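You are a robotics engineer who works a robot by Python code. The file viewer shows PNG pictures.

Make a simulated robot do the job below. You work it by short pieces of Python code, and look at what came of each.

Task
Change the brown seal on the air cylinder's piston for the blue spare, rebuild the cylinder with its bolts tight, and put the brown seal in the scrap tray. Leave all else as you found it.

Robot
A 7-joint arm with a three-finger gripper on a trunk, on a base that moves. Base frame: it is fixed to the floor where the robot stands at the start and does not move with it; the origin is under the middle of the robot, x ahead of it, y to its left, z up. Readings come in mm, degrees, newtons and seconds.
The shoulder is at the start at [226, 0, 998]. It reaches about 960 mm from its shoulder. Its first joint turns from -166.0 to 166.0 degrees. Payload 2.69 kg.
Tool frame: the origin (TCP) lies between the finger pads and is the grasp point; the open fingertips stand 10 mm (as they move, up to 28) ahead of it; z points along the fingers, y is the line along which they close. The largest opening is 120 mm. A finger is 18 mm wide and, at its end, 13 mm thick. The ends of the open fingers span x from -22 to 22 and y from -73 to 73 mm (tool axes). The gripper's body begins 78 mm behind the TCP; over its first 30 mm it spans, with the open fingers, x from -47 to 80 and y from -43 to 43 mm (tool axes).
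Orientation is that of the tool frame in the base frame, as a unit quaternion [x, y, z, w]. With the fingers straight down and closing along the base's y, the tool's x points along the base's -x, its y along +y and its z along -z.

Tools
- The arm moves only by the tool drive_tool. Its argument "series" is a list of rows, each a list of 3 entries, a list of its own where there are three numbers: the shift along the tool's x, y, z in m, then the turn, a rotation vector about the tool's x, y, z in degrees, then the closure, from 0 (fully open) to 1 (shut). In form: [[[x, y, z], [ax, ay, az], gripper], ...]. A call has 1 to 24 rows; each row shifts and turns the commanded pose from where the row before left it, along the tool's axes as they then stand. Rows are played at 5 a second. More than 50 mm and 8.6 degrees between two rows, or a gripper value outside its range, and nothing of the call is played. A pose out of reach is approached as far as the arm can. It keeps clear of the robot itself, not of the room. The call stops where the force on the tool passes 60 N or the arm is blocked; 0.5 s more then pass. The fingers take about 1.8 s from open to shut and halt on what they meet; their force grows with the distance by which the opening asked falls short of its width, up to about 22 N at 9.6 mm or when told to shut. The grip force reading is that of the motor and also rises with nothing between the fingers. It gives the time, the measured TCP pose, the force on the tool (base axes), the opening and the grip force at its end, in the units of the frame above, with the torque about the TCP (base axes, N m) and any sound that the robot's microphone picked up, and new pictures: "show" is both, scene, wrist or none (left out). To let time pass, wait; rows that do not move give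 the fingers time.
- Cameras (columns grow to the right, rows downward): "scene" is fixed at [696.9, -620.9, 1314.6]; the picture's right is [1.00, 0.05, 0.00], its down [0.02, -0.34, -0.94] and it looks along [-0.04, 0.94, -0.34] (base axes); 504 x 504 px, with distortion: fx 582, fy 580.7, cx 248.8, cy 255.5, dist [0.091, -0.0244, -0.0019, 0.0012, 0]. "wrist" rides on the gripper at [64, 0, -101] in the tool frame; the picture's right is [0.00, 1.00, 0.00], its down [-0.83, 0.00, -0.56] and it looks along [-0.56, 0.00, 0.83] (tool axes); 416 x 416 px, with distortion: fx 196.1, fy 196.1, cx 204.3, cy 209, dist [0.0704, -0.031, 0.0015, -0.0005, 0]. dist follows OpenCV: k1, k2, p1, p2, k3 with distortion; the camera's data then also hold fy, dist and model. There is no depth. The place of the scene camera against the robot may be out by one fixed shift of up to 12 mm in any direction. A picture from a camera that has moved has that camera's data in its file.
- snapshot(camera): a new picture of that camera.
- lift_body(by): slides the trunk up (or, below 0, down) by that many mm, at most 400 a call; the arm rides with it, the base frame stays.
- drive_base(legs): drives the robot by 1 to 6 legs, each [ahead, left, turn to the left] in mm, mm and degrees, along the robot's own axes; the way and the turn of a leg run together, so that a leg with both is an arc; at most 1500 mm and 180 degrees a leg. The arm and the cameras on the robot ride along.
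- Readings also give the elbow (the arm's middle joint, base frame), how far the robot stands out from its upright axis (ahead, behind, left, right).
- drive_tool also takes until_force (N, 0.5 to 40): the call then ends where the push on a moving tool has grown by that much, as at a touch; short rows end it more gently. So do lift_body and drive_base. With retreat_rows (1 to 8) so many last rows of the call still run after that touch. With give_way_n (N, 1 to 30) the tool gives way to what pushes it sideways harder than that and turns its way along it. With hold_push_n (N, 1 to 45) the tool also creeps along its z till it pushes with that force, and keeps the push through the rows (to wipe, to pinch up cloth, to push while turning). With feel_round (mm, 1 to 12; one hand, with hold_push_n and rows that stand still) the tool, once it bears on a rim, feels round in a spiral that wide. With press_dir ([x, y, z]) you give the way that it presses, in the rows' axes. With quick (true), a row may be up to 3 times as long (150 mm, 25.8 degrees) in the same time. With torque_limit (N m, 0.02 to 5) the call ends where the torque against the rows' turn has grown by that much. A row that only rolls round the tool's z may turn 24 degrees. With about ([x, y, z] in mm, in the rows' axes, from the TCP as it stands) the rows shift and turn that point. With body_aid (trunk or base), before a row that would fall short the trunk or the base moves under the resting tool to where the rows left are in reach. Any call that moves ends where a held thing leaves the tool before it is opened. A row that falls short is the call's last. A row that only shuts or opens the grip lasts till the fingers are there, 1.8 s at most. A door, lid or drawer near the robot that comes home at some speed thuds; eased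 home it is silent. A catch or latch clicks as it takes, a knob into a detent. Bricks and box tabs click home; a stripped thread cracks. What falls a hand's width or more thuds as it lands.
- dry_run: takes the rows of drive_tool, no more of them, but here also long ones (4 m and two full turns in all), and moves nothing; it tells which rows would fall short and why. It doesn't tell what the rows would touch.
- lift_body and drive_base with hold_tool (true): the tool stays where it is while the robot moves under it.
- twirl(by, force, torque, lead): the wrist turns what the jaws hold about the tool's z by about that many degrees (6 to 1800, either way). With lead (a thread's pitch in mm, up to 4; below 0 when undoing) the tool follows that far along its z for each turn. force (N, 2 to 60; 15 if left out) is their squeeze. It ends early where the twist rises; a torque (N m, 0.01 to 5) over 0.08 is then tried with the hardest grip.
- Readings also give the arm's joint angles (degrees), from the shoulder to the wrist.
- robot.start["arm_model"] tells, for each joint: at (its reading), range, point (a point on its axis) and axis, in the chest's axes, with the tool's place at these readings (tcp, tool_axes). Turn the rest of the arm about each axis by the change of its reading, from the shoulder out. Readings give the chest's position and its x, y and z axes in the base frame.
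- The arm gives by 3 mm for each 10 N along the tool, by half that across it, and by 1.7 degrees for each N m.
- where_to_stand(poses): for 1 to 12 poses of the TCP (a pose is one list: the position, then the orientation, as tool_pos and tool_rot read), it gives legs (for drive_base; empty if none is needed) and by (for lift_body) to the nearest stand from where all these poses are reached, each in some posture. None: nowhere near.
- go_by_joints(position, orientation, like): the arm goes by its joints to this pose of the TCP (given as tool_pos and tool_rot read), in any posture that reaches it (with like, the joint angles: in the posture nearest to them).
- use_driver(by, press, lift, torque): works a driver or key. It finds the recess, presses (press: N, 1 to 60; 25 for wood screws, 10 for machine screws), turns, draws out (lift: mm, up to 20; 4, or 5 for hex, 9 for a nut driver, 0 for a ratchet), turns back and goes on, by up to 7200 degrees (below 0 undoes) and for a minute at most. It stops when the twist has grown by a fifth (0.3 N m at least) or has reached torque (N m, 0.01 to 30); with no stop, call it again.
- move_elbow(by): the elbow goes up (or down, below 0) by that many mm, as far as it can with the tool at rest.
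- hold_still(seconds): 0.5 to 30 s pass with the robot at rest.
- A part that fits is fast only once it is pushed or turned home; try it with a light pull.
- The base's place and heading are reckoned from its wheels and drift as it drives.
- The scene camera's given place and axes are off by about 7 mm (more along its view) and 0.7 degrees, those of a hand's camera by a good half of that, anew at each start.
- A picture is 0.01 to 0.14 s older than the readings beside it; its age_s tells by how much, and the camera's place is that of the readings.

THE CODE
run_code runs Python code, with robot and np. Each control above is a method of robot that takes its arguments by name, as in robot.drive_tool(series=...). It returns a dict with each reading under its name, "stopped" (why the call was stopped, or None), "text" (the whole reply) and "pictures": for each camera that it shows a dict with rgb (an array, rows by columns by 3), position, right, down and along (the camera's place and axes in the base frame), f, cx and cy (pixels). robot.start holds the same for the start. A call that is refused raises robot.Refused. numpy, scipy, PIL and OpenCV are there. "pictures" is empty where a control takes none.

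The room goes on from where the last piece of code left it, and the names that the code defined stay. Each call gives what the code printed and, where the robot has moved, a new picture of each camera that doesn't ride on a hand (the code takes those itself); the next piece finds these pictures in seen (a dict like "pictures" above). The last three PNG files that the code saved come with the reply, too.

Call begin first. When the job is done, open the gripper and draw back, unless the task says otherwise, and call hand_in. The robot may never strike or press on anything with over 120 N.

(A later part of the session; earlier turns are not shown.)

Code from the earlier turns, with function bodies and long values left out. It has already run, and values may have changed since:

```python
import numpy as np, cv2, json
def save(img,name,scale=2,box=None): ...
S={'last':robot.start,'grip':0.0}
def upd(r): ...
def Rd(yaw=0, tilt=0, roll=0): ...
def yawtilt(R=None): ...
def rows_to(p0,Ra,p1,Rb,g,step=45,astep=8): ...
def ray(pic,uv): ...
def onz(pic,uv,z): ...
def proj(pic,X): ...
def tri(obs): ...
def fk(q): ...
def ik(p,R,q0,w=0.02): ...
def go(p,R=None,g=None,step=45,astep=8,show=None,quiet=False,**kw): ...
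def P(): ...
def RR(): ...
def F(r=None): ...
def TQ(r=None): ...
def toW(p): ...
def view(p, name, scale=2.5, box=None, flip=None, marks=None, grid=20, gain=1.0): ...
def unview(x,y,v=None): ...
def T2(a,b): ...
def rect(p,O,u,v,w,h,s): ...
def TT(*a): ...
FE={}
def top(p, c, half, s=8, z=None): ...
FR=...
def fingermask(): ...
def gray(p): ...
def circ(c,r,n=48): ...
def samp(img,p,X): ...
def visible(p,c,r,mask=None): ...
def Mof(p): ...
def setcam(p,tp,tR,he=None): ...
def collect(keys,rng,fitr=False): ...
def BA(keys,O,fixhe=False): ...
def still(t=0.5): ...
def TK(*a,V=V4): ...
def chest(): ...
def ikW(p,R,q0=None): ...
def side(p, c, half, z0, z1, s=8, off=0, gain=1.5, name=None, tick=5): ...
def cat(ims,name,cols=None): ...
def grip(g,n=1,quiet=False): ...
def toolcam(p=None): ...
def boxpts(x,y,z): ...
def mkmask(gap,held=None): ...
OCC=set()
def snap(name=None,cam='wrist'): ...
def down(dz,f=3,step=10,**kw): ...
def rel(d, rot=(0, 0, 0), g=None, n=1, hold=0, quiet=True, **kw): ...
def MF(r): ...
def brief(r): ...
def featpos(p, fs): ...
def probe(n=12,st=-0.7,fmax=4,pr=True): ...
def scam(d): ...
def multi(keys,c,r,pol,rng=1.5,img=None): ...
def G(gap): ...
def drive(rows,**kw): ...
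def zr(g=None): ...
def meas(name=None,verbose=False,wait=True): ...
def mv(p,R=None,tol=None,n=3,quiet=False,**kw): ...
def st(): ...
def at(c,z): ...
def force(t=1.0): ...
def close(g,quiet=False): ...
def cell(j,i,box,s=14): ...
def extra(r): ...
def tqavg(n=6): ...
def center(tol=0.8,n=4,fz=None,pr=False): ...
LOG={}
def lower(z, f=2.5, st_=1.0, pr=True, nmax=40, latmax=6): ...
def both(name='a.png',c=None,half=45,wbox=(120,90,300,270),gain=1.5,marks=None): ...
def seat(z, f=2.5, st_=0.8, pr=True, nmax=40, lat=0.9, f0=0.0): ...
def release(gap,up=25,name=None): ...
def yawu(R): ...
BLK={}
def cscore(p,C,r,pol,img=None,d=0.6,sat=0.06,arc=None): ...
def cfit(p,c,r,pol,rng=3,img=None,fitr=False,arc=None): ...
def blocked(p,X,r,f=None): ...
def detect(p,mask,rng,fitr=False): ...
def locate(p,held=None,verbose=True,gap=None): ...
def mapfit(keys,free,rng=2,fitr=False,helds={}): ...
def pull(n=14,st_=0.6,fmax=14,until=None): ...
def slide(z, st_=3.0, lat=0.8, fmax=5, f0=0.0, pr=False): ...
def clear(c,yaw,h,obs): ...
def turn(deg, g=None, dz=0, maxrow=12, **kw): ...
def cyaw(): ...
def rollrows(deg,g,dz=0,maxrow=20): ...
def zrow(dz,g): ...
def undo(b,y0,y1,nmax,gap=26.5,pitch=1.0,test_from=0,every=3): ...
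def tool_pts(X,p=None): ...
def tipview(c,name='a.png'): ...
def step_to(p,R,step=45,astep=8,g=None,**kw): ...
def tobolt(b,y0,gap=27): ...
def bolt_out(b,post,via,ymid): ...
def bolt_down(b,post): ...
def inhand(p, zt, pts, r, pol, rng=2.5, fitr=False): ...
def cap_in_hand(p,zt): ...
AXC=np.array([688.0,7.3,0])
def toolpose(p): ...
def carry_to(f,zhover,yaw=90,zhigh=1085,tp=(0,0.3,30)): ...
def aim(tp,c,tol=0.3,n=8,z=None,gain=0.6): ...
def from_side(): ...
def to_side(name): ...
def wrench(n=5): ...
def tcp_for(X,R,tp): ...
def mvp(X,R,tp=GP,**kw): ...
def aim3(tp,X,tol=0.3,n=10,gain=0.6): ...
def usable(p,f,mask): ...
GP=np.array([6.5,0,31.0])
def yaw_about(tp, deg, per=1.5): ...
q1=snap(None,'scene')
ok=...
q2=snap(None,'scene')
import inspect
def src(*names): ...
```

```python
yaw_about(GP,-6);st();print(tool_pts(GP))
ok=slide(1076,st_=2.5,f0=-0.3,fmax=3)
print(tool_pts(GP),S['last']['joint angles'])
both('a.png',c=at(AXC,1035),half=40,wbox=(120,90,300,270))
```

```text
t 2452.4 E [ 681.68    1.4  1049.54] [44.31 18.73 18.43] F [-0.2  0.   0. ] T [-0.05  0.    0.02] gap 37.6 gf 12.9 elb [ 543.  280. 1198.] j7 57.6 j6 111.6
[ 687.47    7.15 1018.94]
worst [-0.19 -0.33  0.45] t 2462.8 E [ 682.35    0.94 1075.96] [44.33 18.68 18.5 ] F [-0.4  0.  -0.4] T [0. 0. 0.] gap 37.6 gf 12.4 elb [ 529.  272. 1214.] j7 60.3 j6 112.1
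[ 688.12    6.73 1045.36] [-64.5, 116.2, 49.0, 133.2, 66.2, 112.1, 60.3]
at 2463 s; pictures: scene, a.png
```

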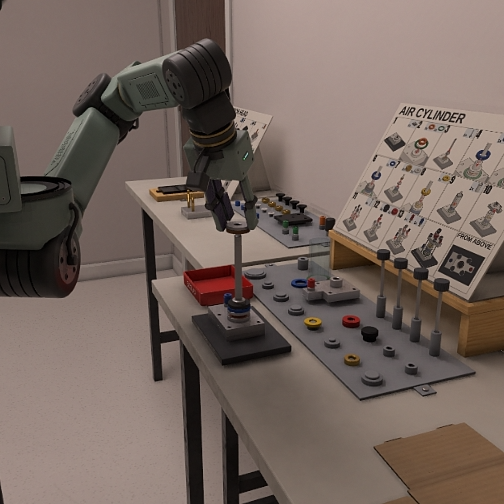

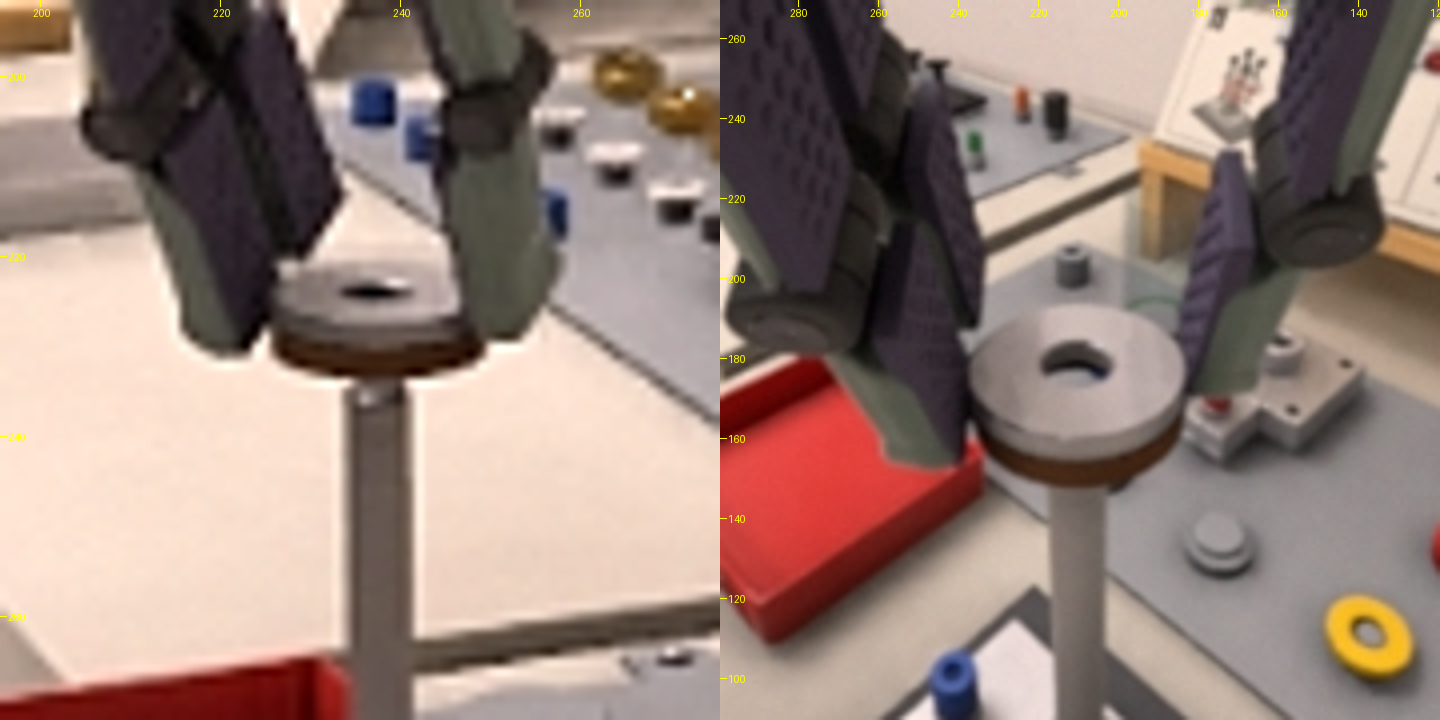

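```python
q=snap(None,'scene');side(q,at(AXC,0),35,1010,1065,s=12,name='a.png',gain=1.3)
for yaw in (44,55,65,90):
  for X in ([688,7,1049],[735,15,1049],[760,30,980],[816.5,53.5,900],[816.5,53.5,866],[819.7,-82,866]):
    R=Rd(yaw,-27);q_,e,_=ikW(tcp_for(np.array(X,float),R,GP),R);print(yaw,X,np.round(q_,1),np.round(e,2))
```

```text
44 [688, 7, 1049] [-64.3 116.4  48.6 132.9  66.1 112.2  60.5] 0.0
44 [735, 15, 1049] [-62.6 115.8  54.5 127.2  72.8 111.2  66.6] 0.0
44 [760, 30, 980] [-63.4 111.   64.5 131.5  82.3 105.5  66.6] 0.0
44 [816.5, 53.5, 900] [-62.1 105.7  79.3 128.4  96.5  98.   70.3] 0.0
44 [816.5, 53.5, 866] [-61.7 103.6  84.  129.9 100.8  96.1  68.4] 0.01
44 [819.7, -82, 866] [-38.3 104.6  86.3 123.   97.1 101.7  53.1] 0.01
55 [688, 7, 1049] [-63.8 120.9  52.3 130.3  63.6 111.9  51.1] 0.0
55 [735, 15, 1049] [-61.  119.6  58.1 124.3  70.3 111.9  56.7] 0.0
55 [760, 30, 980] [-60.6 113.8  67.5 128.5  79.8 107.4  56. ] 0.0
55 [816.5, 53.5, 900] [-58.5 106.7  80.9 125.2  94.3 101.8  59.7] 0.0
55 [816.5, 53.5, 866] [-58.  104.2  85.2 126.6  98.4 100.2  57.8] 0.01
55 [819.7, -82, 866] [-35.2 104.5  87.3 118.9  94.3 105.3  43.6] 0.01
65 [688, 7, 1049] [-62.2 122.   55.3 128.2  62.1 113.   42.1] 5.62
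65 [735, 15, 1049] [-59.2 122.   61.4 121.5  68.  113.   47.9] 0.62
65 [760, 30, 980] [-58.2 115.9  70.3 125.3  77.2 108.9  46.9] 0.0
65 [816.5, 53.5, 900] [-55.5 107.2  82.4 121.7  92.  104.9  50.6] 0.0
65 [816.5, 53.5, 866] [-55.  104.4  86.2 123.1  95.9 103.5  48.9] 0.01
65 [819.7, -82, 866] [-32.9 104.3  88.1 115.   91.6 108.   35.4] 0.01
90 [688, 7, 1049] [-60.2 122.   62.  123.9  57.9 113.   20.3] 31.79
90 [735, 15, 1049] [-57.2 122.   67.6 116.9  63.6 113.   26.4] 30.05
90 [760, 30, 980] [-53.2 119.4  77.2 116.7  69.8 111.8  26.2] 0.01
90 [816.5, 53.5, 900] [-49.6 107.5  85.7 112.2  85.2 111.1  29.7] 0.01
90 [816.5, 53.5, 866] [-49.2 104.2  88.4 113.5  88.8 109.9  28.1] 0.01
90 [819.7, -82, 866] [-28.8 103.5  89.9 104.9  84.1 112.7  15.8] 0.01
at 2463 s; pictures: a.png
```

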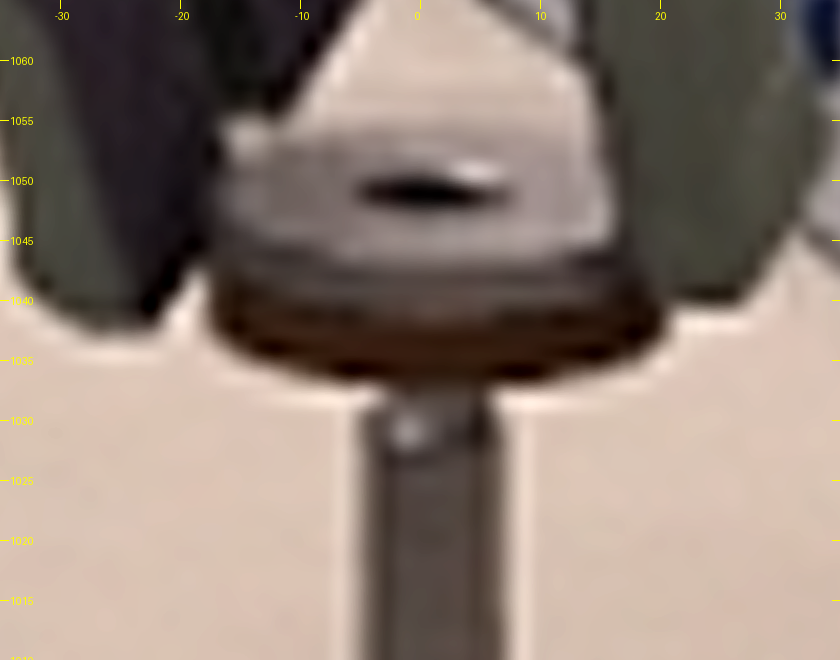

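```python
def hand_pts(gap):
    pts=[]
    def box(x,y,z,n=7):
        g=np.stack(np.meshgrid(np.linspace(*x,n*2),np.linspace(*y,n*2),np.linspace(*z,n)),-1).reshape(-1,3);pts.append(g)
    box((-47,80),(-43,43),(-108,-74));box((-50,90),(-50,50),(-220,-108))
    h=gap/2
    for s in(1,-1):
        box((-22,22),(s*h,s*(h+15)),(0,34),4);box((-22,22),(s*h,s*(h+30)),(-74,0),4)
    return np.vstack(pts)
OBS={'rod':(AXC,6,1031),'tube':(FE['J'],24,950),'P1':(FE['P1'],11,982),'P2':(FE['P2'],11,982),'P3':(FE['P3'],11,982),'P4':(FE['P4'],11,982),'cap':(FE['K'],48,892)}
def clear(p,R,gap=40,obs=None):
    X=np.array(p)+R.apply(hand_pts(gap));out={}
    for k,(c,r,zt) in (obs or OBS).items():
        dh=np.maximum(0,np.hypot(X[:,0]-c[0],X[:,1]-c[1])-r);dz=np.maximum(0,X[:,2]-zt);out[k]=round(float(np.hypot(dh,dz).min()),1)
    k=min(out,key=out.get);return k,out[k]
path=[([700,8,1048],44),([740,15,1048],44),([800,30,1030],55),([816,45,985],90),([816.5,53.5,930],90),([816.5,53.5,890],90)]
for (a,ya),(b,yb) in zip(path,path[1:]):
    for t in (0,.33,.66,1):
        X=np.array(a)*(1-t)+np.array(b)*t;R=Rd(ya*(1-t)+yb*t,-27);p=tcp_for(X,R,GP);print(np.round(X),clear(p,R),round(ikW(p,R)[1],1))
rel([0,0,2]);meas()
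mvp(np.array([740,15,1048.]),Rd(44,-27),tp=GP,step=6,quiet=True)
mvp(np.array([800,30,1030.]),Rd(55,-27),tp=GP,step=8,astep=2,quiet=True)
mvp(np.array([816,45,985.]),Rd(90,-27),tp=GP,step=8,astep=2.5,quiet=True)
mvp(np.array([816.5,53.5,900.]),Rd(90,-27),tp=GP,step=8,quiet=False)
both('a.png',c=at(FE['D'],885),half=40,wbox=(120,70,300,250))
```

```text
[ 700    8 1048] ('rod', 9.8) 0.0
[ 713.   10. 1048.] ('rod', 7.9) 0.0
[ 726.   13. 1048.] ('rod', 14.8) 0.0
[ 740   15 1048] ('rod', 25.4) 0.0
[ 740   15 1048] ('rod', 25.4) 0.0
[ 760.   20. 1042.] ('rod', 37.1) 0.0
[ 780.   25. 1036.] ('rod', 46.2) 0.0
[ 800   30 1030] ('rod', 59.3) 0.0
[ 800   30 1030] ('rod', 59.3) 0.0
[ 805.   35. 1015.] ('rod', 57.6) 0.0
[ 811.   40. 1000.] ('rod', 60.9) 0.0
[816  45 985] ('rod', 72.0) 0.0
[816.  45. 985.] ('rod', 72.0) 0.0
[816.  48. 967.] ('rod', 72.2) 0.0
[816.  51. 949.] ('cap', 62.1) 0.0
[816.  54. 930.] ('cap', 46.9) 0.0
[816.  54. 930.] ('cap', 46.9) 0.0
[816.  54. 917.] ('cap', 37.9) 0.0
[816.  54. 904.] ('cap', 29.8) 0.0
[816.  54. 890.] ('cap', 23.5) 0.0
t 2476.4 E [816.28  45.7  930.21] [90.07  0.02 26.8 ] F [ 0.3 -0.1 -0.1] T [-0.02  0.03  0.01] gap 37.6 gf 13.1 elb [ 614.  235. 1177.] j7 30.4 j6 105.8
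at 2476 s; pictures: scene, a.png
```

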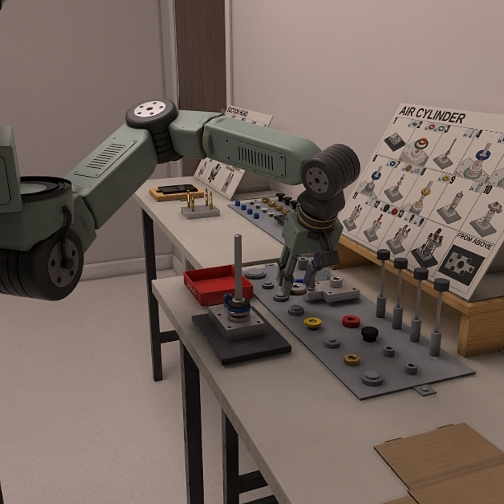

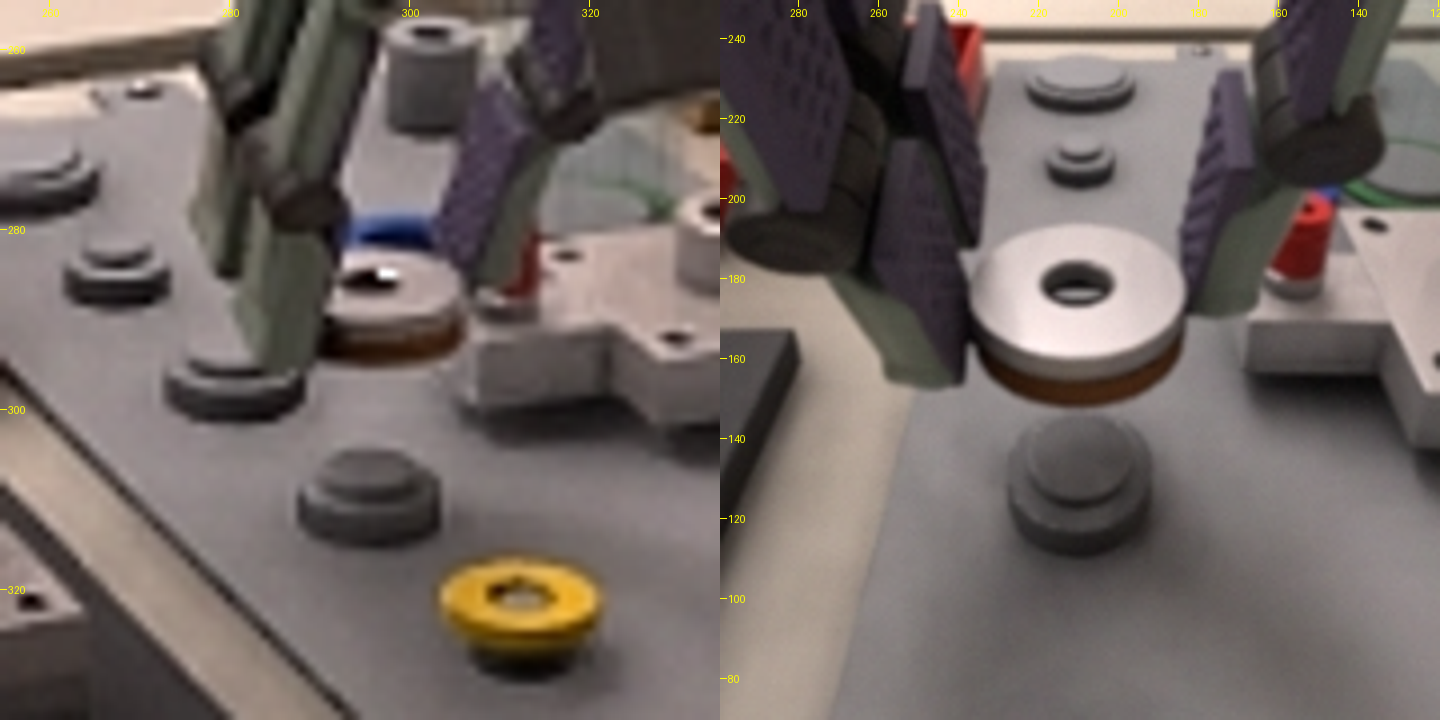

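```python
OCC.add('D')
mvp(at(FE['D'],873),Rd(90,-27),tp=GP,step=5,quiet=True)
aim3(GP,at(FE['D'],872))
both('b.png',c=at(FE['D'],865),half=25,wbox=(160,110,260,210),marks=[circ(FE['D'],9.9)])
z0=S['E'][0][2]
f=seat(z0-11,f=1.5,st_=0.7,f0=-0.2)
print(tool_pts(GP))
both('a.png',c=at(FE['D'],865),half=25,wbox=(160,110,260,210))
```

```text
aim3 err [-0.37 -0.11 -0.31] it 9 nf 1 [90.15  0.08 27.35]
   cmd [816.04  44.92 901.51] z 903.0 F [ 0.12 -0.06  0.35] 
   cmd [816.04  44.92 900.81] z 900.6 F [-0.11 -0.04  0.  ] 
   cmd [816.04  44.92 900.11] z 901.8 F [-0.25 -0.44 -0.82] 
   cmd [816.04  44.92 899.41] z 899.5 F [ 0.2   0.09 -0.32] 
   cmd [816.04  44.92 898.71] z 899.5 F [-0.06 -0.06 -0.44] 
   cmd [816.04  44.92 898.01] z 899.2 F [-0.33 -0.03  2.24] 
   cmd [816.04  44.92 898.01] z 899.1 F [-0.2  -0.42  1.89] 
t 2495.5 E [817.12  44.15 898.92] [90.14  0.09 27.29] F [-0.4 -0.4  1.8] T [-0.01  0.03  0.02] gap 37.6 gf 12.6 elb [ 621.  236. 1163.] j7 28.4 j6 103.8
[817.19  52.58 868.39]
at 2495 s; pictures: scene, b.png, a.png
```

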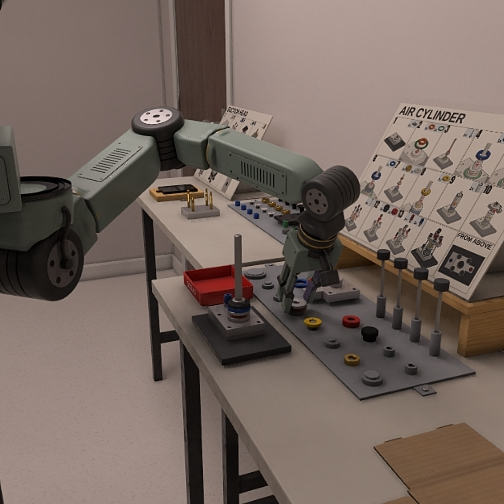

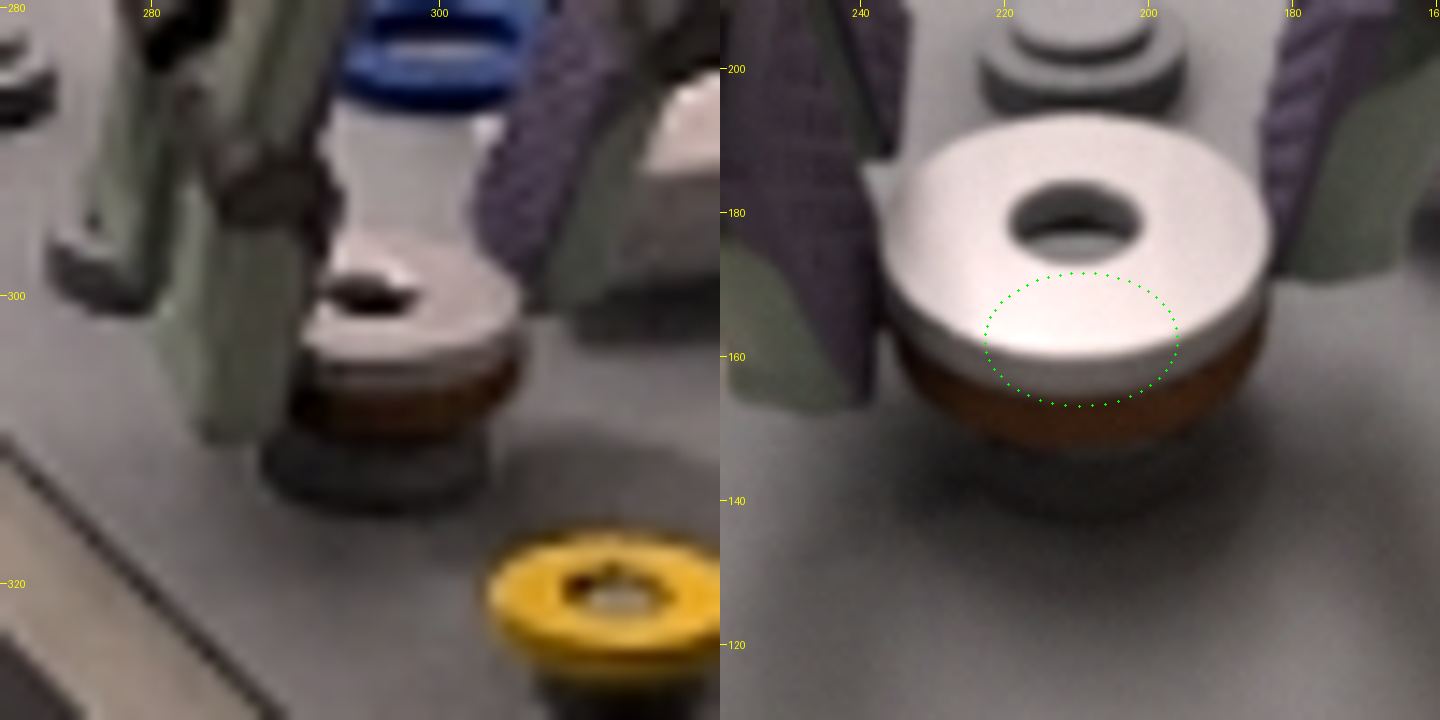

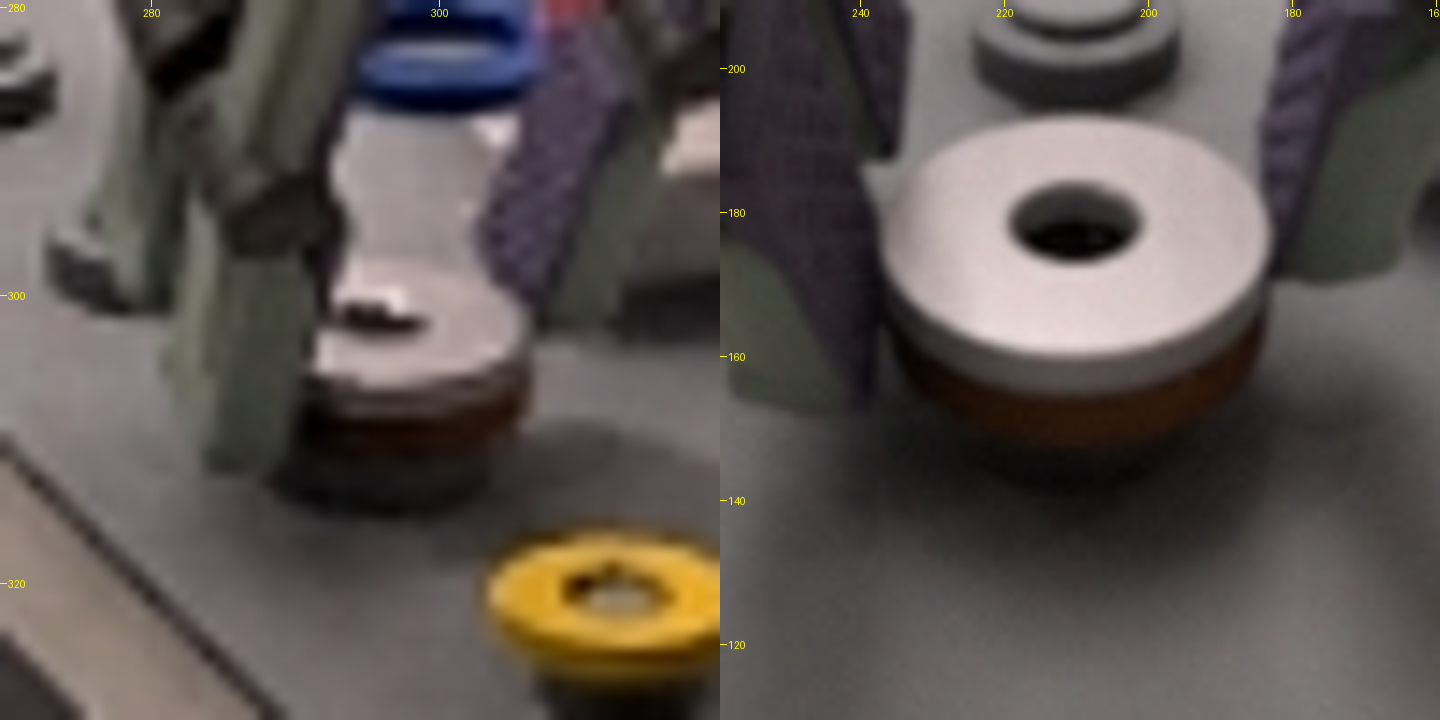

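```python
rel([0,0,1.5]);meas(verbose=True);p=S['pic']
m=[circ(FE[k],FR[k][0],32) for k in 'ABC']+[circ(FE['D'],9.9,32)]
c=tool_pts(GP);print(c,P())
cat([view(p,None,6,(150,120,270,260),gain=1.3,marks=m+[circ(c+[0,0,3.6],19,40),circ(c+[0,0,3.6],6.5,20),circ(c+[0,0,-7],19.5,40)]),view(p,None,6,(150,120,270,260),gain=1.6)],'a.png')
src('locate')
```

```text
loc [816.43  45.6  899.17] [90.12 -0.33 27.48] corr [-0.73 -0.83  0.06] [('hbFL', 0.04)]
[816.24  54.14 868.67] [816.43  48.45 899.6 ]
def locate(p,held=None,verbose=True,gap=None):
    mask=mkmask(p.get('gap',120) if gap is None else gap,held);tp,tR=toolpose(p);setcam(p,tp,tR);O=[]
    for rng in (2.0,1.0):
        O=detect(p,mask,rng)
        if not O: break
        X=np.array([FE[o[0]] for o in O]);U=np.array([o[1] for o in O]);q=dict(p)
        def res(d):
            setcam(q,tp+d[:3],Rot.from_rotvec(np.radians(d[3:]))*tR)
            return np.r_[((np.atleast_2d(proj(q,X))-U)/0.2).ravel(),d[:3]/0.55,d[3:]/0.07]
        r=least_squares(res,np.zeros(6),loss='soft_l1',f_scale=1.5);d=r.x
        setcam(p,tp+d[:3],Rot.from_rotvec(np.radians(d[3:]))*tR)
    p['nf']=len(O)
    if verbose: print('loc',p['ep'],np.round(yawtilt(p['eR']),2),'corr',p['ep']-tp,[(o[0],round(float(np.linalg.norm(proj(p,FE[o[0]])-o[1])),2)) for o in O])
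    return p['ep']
at 2497 s; pictures: scene, a.png
```

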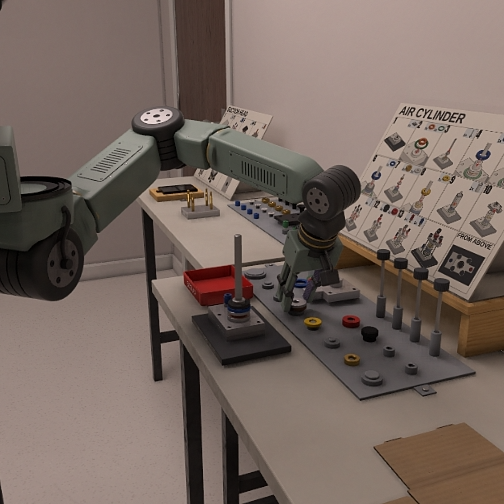

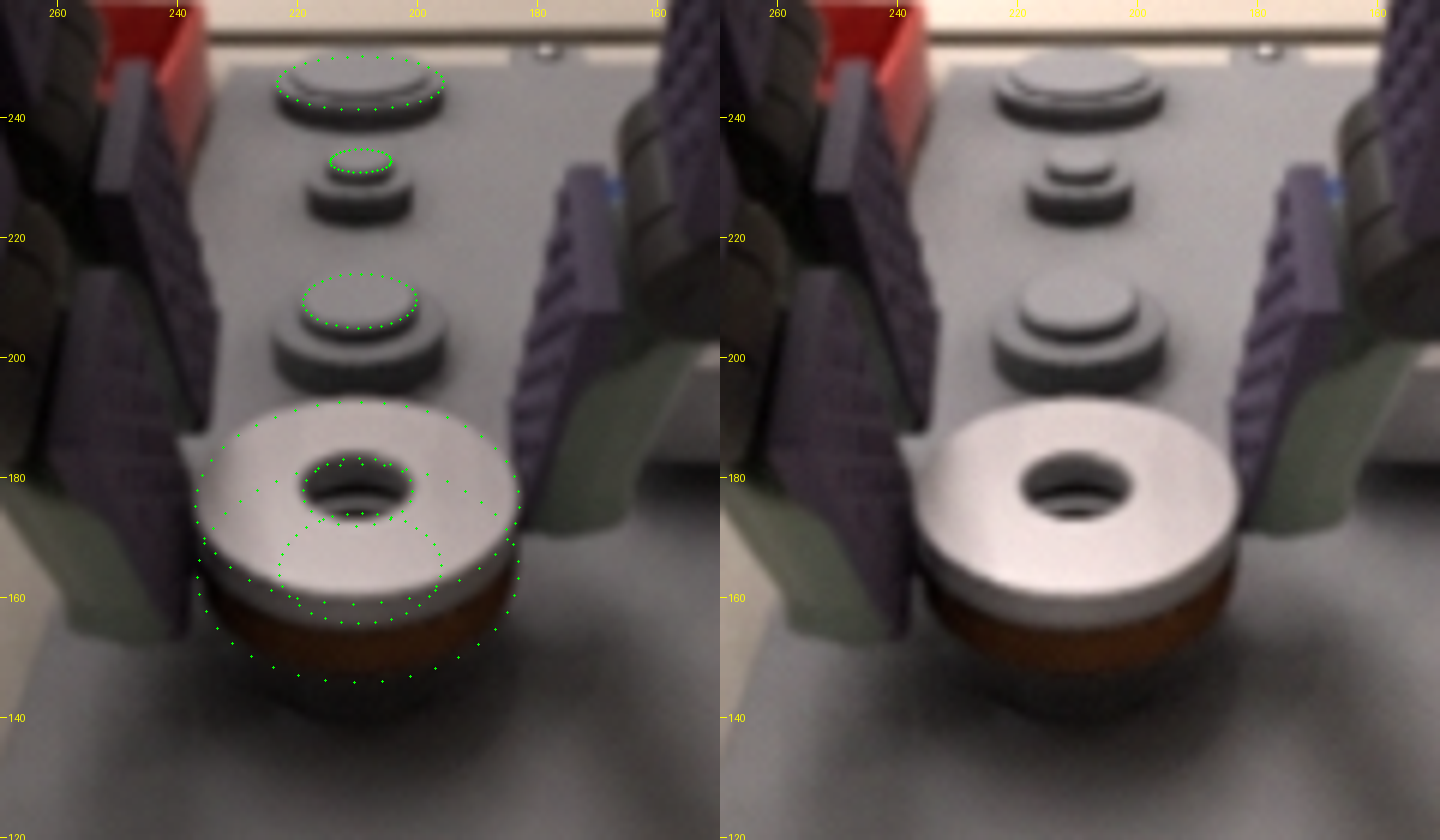

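```python
rel([0.2,-1.6,0]);meas();print(tool_pts(GP))
z0=S['E'][0][2]
f=seat(z0-7,f=1.5,st_=0.7,f0=-0.2)
print(tool_pts(GP))
both('a.png',c=at(FE['D'],865),half=25,wbox=(160,110,260,210))
```

```text
[817.41  50.97 869.31]
   cmd [817.59  42.41 899.1 ] z 901.0 F [ 0.24  0.27 -0.01] 
   cmd [817.59  42.41 898.4 ] z 897.7 F [-0.27 -0.15 -0.24] 
   cmd [817.59  42.41 897.7 ] z 897.8 F [ 0.01  0.15 -0.3 ] 
   cmd [817.59  42.41 897.  ] z 897.9 F [ 0.52 -0.06 -0.29] 
   cmd [817.59  42.41 896.3 ] z 897.4 F [0.26 0.37 1.42] 
   cmd [817.59  42.41 896.3 ] z 897.3 F [-0.04  0.43  1.32] 
t 2504.5 E [817.27  42.71 897.07] [90.12 -0.21 27.58] F [0.6 0.5 1.5] T [ 0.02 -0.02 -0.01] gap 37.6 gf 12.4 elb [ 619.  234. 1163.] j7 28.3 j6 103.9
[817.16  51.3  866.58]
at 2505 s; pictures: scene, a.png
```

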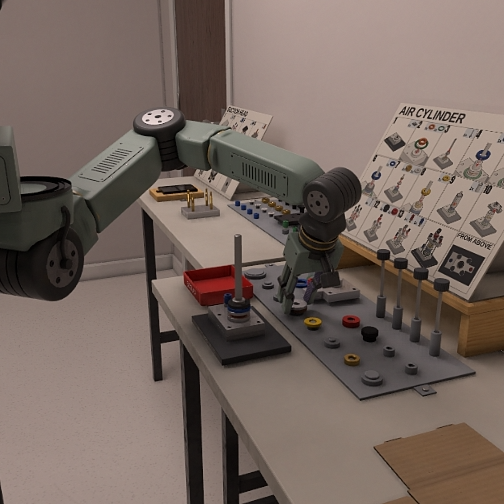

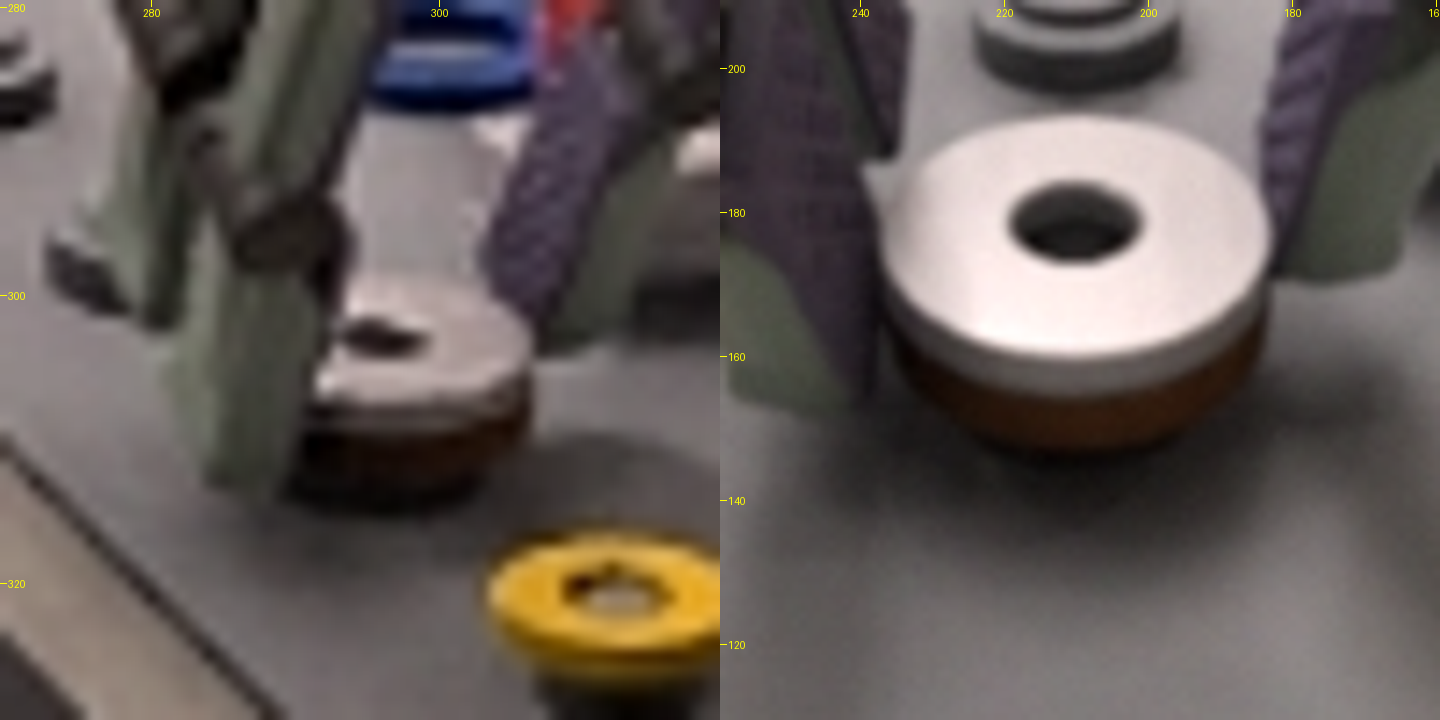

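```python
for i in range(9):
    r=rel([0,-0.6,0],hold=3);f=MF(r);print(i,P(),f,TQ(),r['finger_gap'],extra(r))
    if np.hypot(*f[:2])>4: break
meas();print(tool_pts(GP))
both('a.png',c=at(FE['D'],865),half=25,wbox=(160,110,260,210))
```

```text
0 [817.41  46.4  897.3 ] [ 0.18 -0.13  1.33] [0.02 0.   0.  ] 37.6 []
1 [817.12  45.98 897.3 ] [0.85 1.7  0.76] [ 0.06 -0.01  0.  ] 37.6 []
2 [816.95  45.83 896.6 ] [ 0.07  1.53 -0.02] [ 0.07 -0.01  0.01] 37.6 []
3 [816.57  43.39 897.7 ] [-0.83  1.95  0.51] [0.06 0.01 0.03] 37.6 []
4 [815.2   42.99 897.7 ] [-0.53  0.21 -0.03] [ 0.    0.03 -0.03] 37.6 []
5 [815.23  43.31 897.7 ] [-0.37 -0.46 -0.04] [ 0.04  0.01 -0.01] 37.6 []
6 [816.05  40.89 897.9 ] [-0.07 -0.27 -0.51] [ 0.01 -0.01 -0.02] 37.6 []
7 [816.05  40.89 897.9 ] [-0.24  0.23 -0.26] [ 0.01  0.01 -0.01] 37.6 []
8 [816.73  39.41 897.  ] [ 0.33  0.06 -0.19] [ 0.02 -0.01  0.02] 37.6 []
[816.27  46.66 866.21]
at 2513 s; pictures: scene, a.png
```

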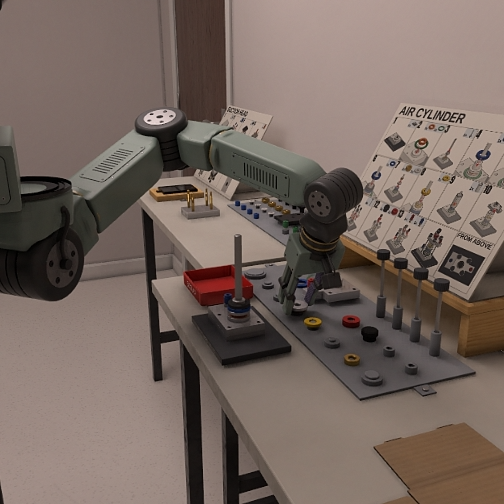

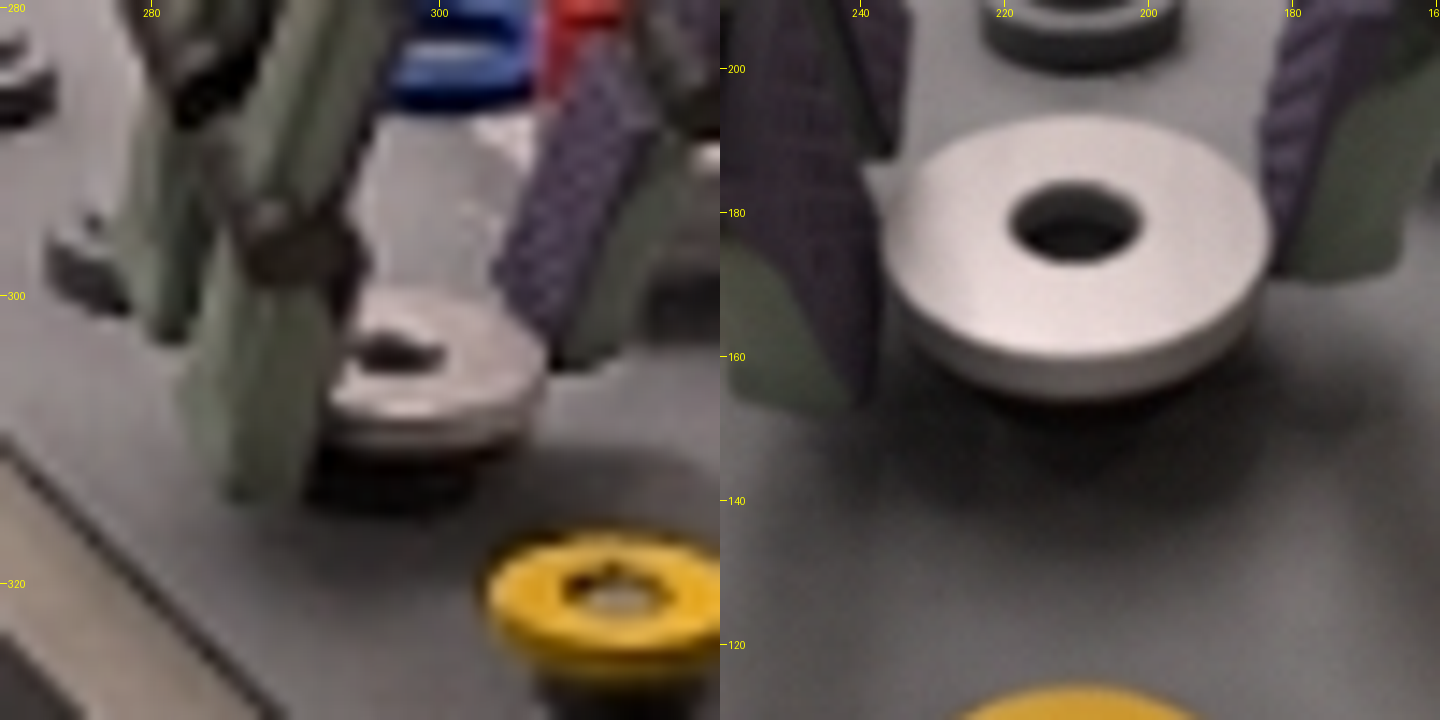

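```python
r=rel([0,-8,1],n=4,hold=3);print(MF(r),extra(r))
r=rel([0,-2,6],n=3,hold=3);print(MF(r),extra(r))
meas();print(tool_pts(GP))
both('a.png',c=at(FE['D'],865),half=25,wbox=(160,120,260,220))
```

```text
[-0.15 -0.09 -0.1 ] []
[ 0.24 -0.25 -0.06] []
[817.51  37.4  873.82]
at 2516 s; pictures: scene, a.png
```

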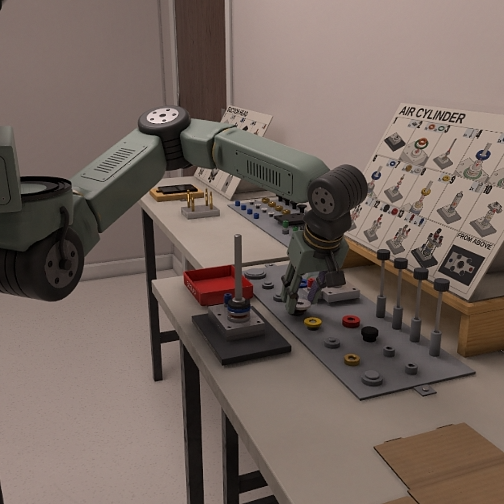

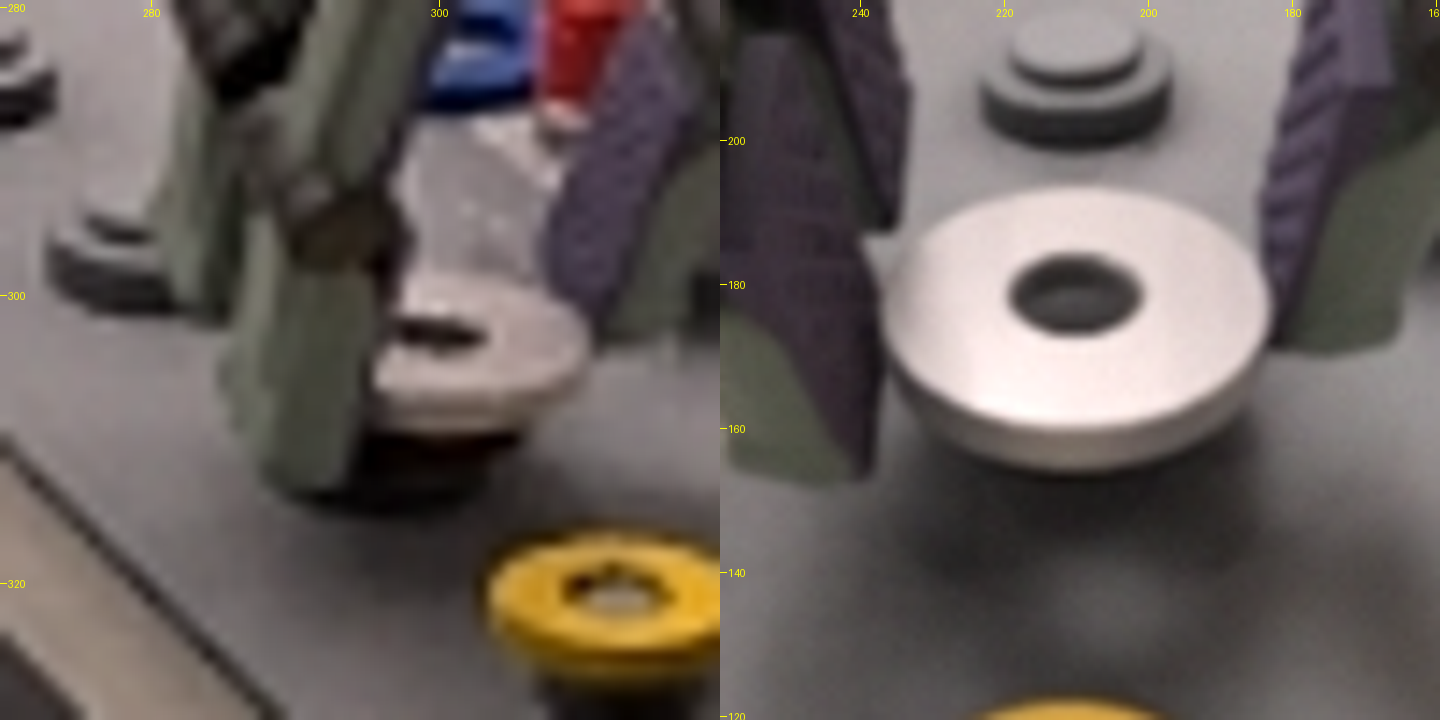

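```python
GP2=np.array(GP)+Rd(90,-27).inv().apply([0,1.0,0]);print(GP2)
BLK['brown']=(FE['D'],20,850,866);BLK.pop('stack',None);BLK['stack']=(at(AXC,0),19.5,882,912)
mvp(np.array([817.5,30,895.]),Rd(90,-27),tp=GP2,step=8,quiet=True)
mvp(at(FE['F'],895),Rd(90,-27),tp=GP2,step=12,quiet=True);meas(verbose=True)
OCC.add('F')
mvp(at(FE['F'],870),Rd(90,-27),tp=GP2,step=6,quiet=True)
aim3(GP2,at(FE['F'],868),tol=0.4,n=5);meas(verbose=True)
p=S['pic'];c=tool_pts(GP2)
both('a.png',c=at(FE['F'],865),half=25,wbox=(150,120,270,240),marks=[circ(FE['F'],4.7,20),circ(c+[0,0,3.6],19,40),circ(FE['C'],9.8,30),circ(FE['B'],6.8,20)])
```

```text
[ 5.61  0.   31.45]
loc [819.73 -91.05 923.95] [89.7   0.17 26.84] corr [ 0.16 -0.53 -0.1 ] [('N', 0.02)]
aim3 err [-0.35  0.25  0.53] it 4 nf 1 [90.24 -0.08 26.89]
loc [819.35 -91.11 899.06] [90.24 -0.08 26.89] corr [ 0.41 -0.08  0.21] [('N', 0.02)]
at 2529 s; pictures: scene, a.png
```

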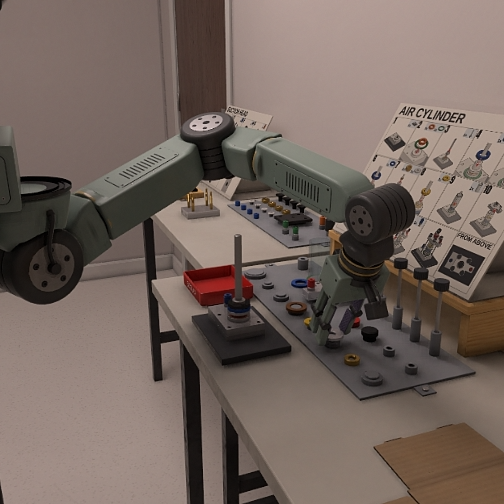

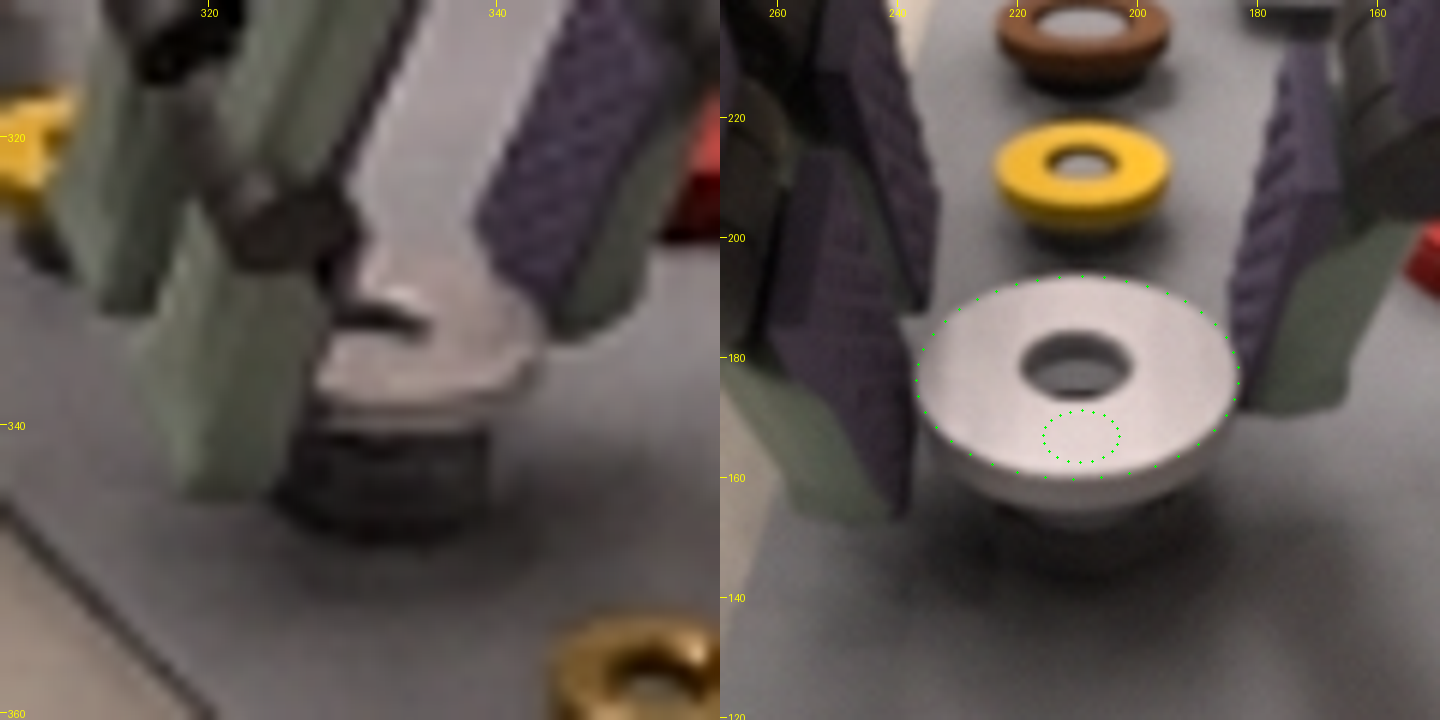

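```python
z0=S['E'][0][2]
f=seat(z0-10,f=1.2,st_=0.8,f0=-0.1)
print(tool_pts(GP2))
both('a.png',c=at(FE['F'],862),half=25,wbox=(160,120,260,220))
```

```text
cmd [819.35 -91.11 898.26] z 898.6 F [ 0.26 -0.06  0.08] 
   cmd [819.35 -91.11 897.46] z 898.7 F [ 0.21 -0.15  0.1 ] 
   cmd [819.35 -91.11 896.66] z 897.2 F [-0.14 -0.17  0.02] 
   cmd [819.35 -91.11 895.86] z 895.9 F [-0.17 -0.27  0.47] 
   cmd [819.35 -91.11 895.06] z 895.9 F [-0.04  0.18  0.17] 
   cmd [819.35 -91.11 894.26] z 894.5 F [-0.04  0.07 -0.35] 
   cmd [819.35 -91.11 893.46] z 894.4 F [ 0.41  0.04 -0.17] 
   cmd [819.35 -91.11 892.66] z 892.2 F [ 0.03 -0.08 -0.56] 
   cmd [819.35 -91.11 891.86] z 892.6 F [ 0.63 -0.31  0.45] 
   cmd [819.35 -91.11 891.06] z 892.6 F [ 1.52 -0.46  0.45] 
   cmd [819.6  -91.19 890.26] z 891.4 F [-0.56  0.16  1.25] 
   cmd [819.6  -91.19 890.26] z 891.4 F [-0.47  0.06  1.37] 
t 2540.7 E [819.69 -91.88 891.36] [90.26 -0.09 26.89] F [-0.4 -0.5  1.6] T [-0.03 -0.01 -0.01] gap 37.6 gf 12.8 elb [ 688.  140. 1153.] j7 16.4 j6 105.7
[819.67 -82.66 860.77]
at 2541 s; pictures: scene, a.png
```

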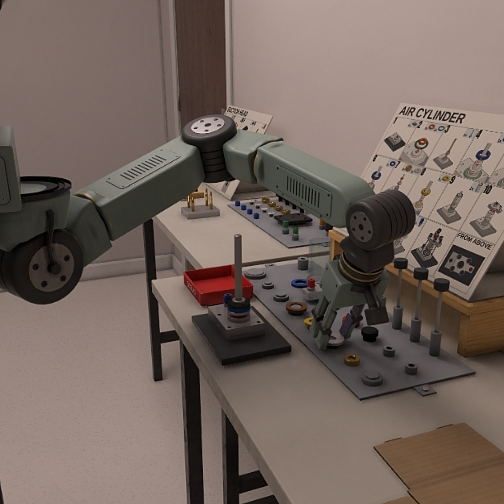

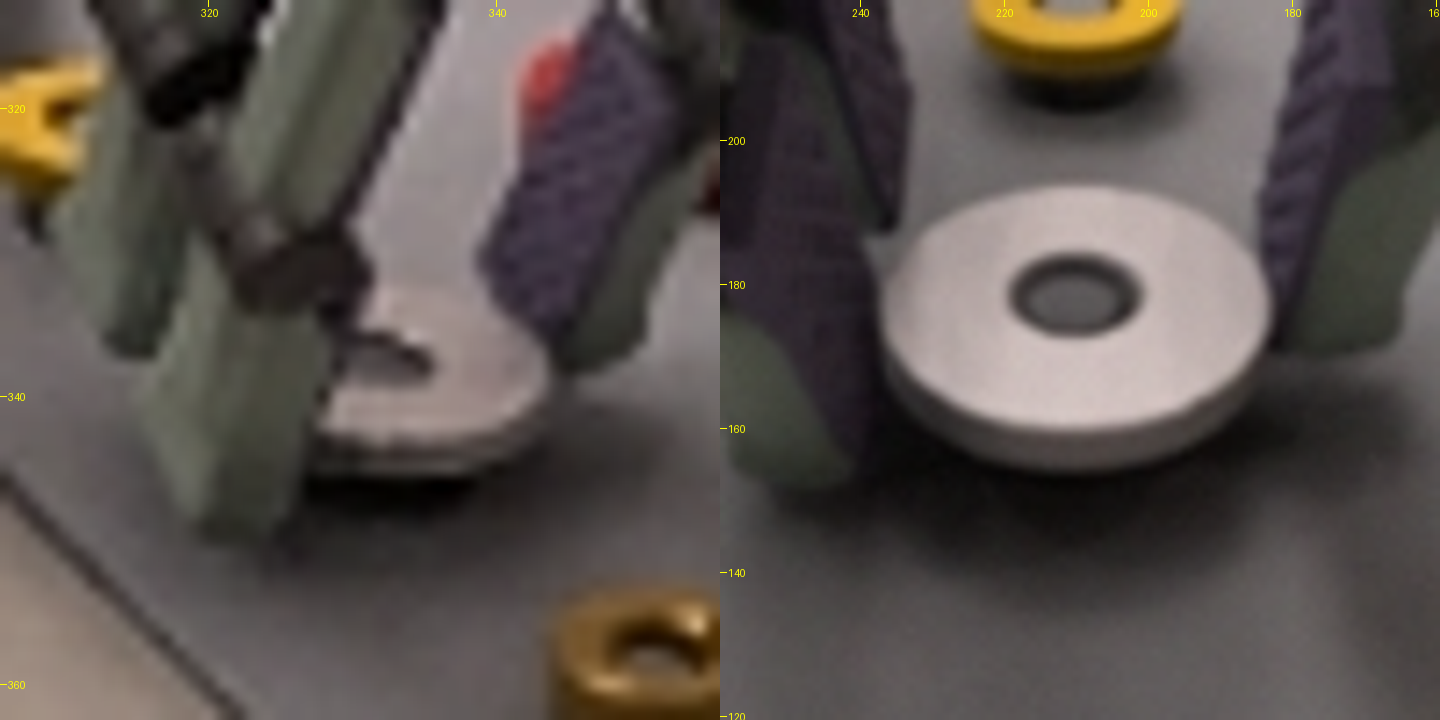

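```python
LOG['plate']=dict()
print(release(48,25,'plate'))
BLK['plate']=(FE['F'],19.5,850,865)
mv([819,-70,975],Rd(90,-12),quiet=True)
mv([816,53,990],Rd(90),tol=0.8);meas('w1',True);pa=S['pic']
mv([790,170,1020],Rd(90),tol=0.8);meas('w2',True);pb=S['pic']
cat([view(pa,None,2,gain=1.3),view(pb,None,2,gain=1.3)],'a.png')
```

```text
(array([819.72, -91.9 , 891.38]), Rotation.from_matrix(array([[ 0.  , -1.  , -0.  ],
                            [-0.89, -0.  ,  0.45],
                            [-0.45, -0.  , -0.89]])))
t 2550.7 E [815.79  53.38 990.14] [89.89  0.34  0.37] F [-0.4  0.1  0.2] T [-0.03 -0.01  0.01] gap 48.1 gf 0.1 elb [ 555.  296. 1151.] j7 42.0 j6 99.7
loc [815.8   53.39 990.13] [89.89  0.34  0.36] corr [ 0.85 -0.07 -0.17] [('B', 0.1), ('C', 0.04), ('hbNR', 0.09), ('hbFR', 0.1), ('hbFL', 0.12)]
t 2553.7 E [ 790.39  170.63 1020.6 ] [89.91  0.18 -0.09] F [-0.1 -0.3 -0.4] T [-0.01 -0.01  0.03] gap 48.1 gf 0.1 elb [ 476.  327. 1163.] j7 58.4 j6 103.0
loc [ 790.39  170.57 1020.58] [89.91  0.18 -0.09] corr [ 0.14 -0.22 -0.11] [('B', 0.12), ('C', 0.07)]
at 2554 s; pictures: scene, a.png
```

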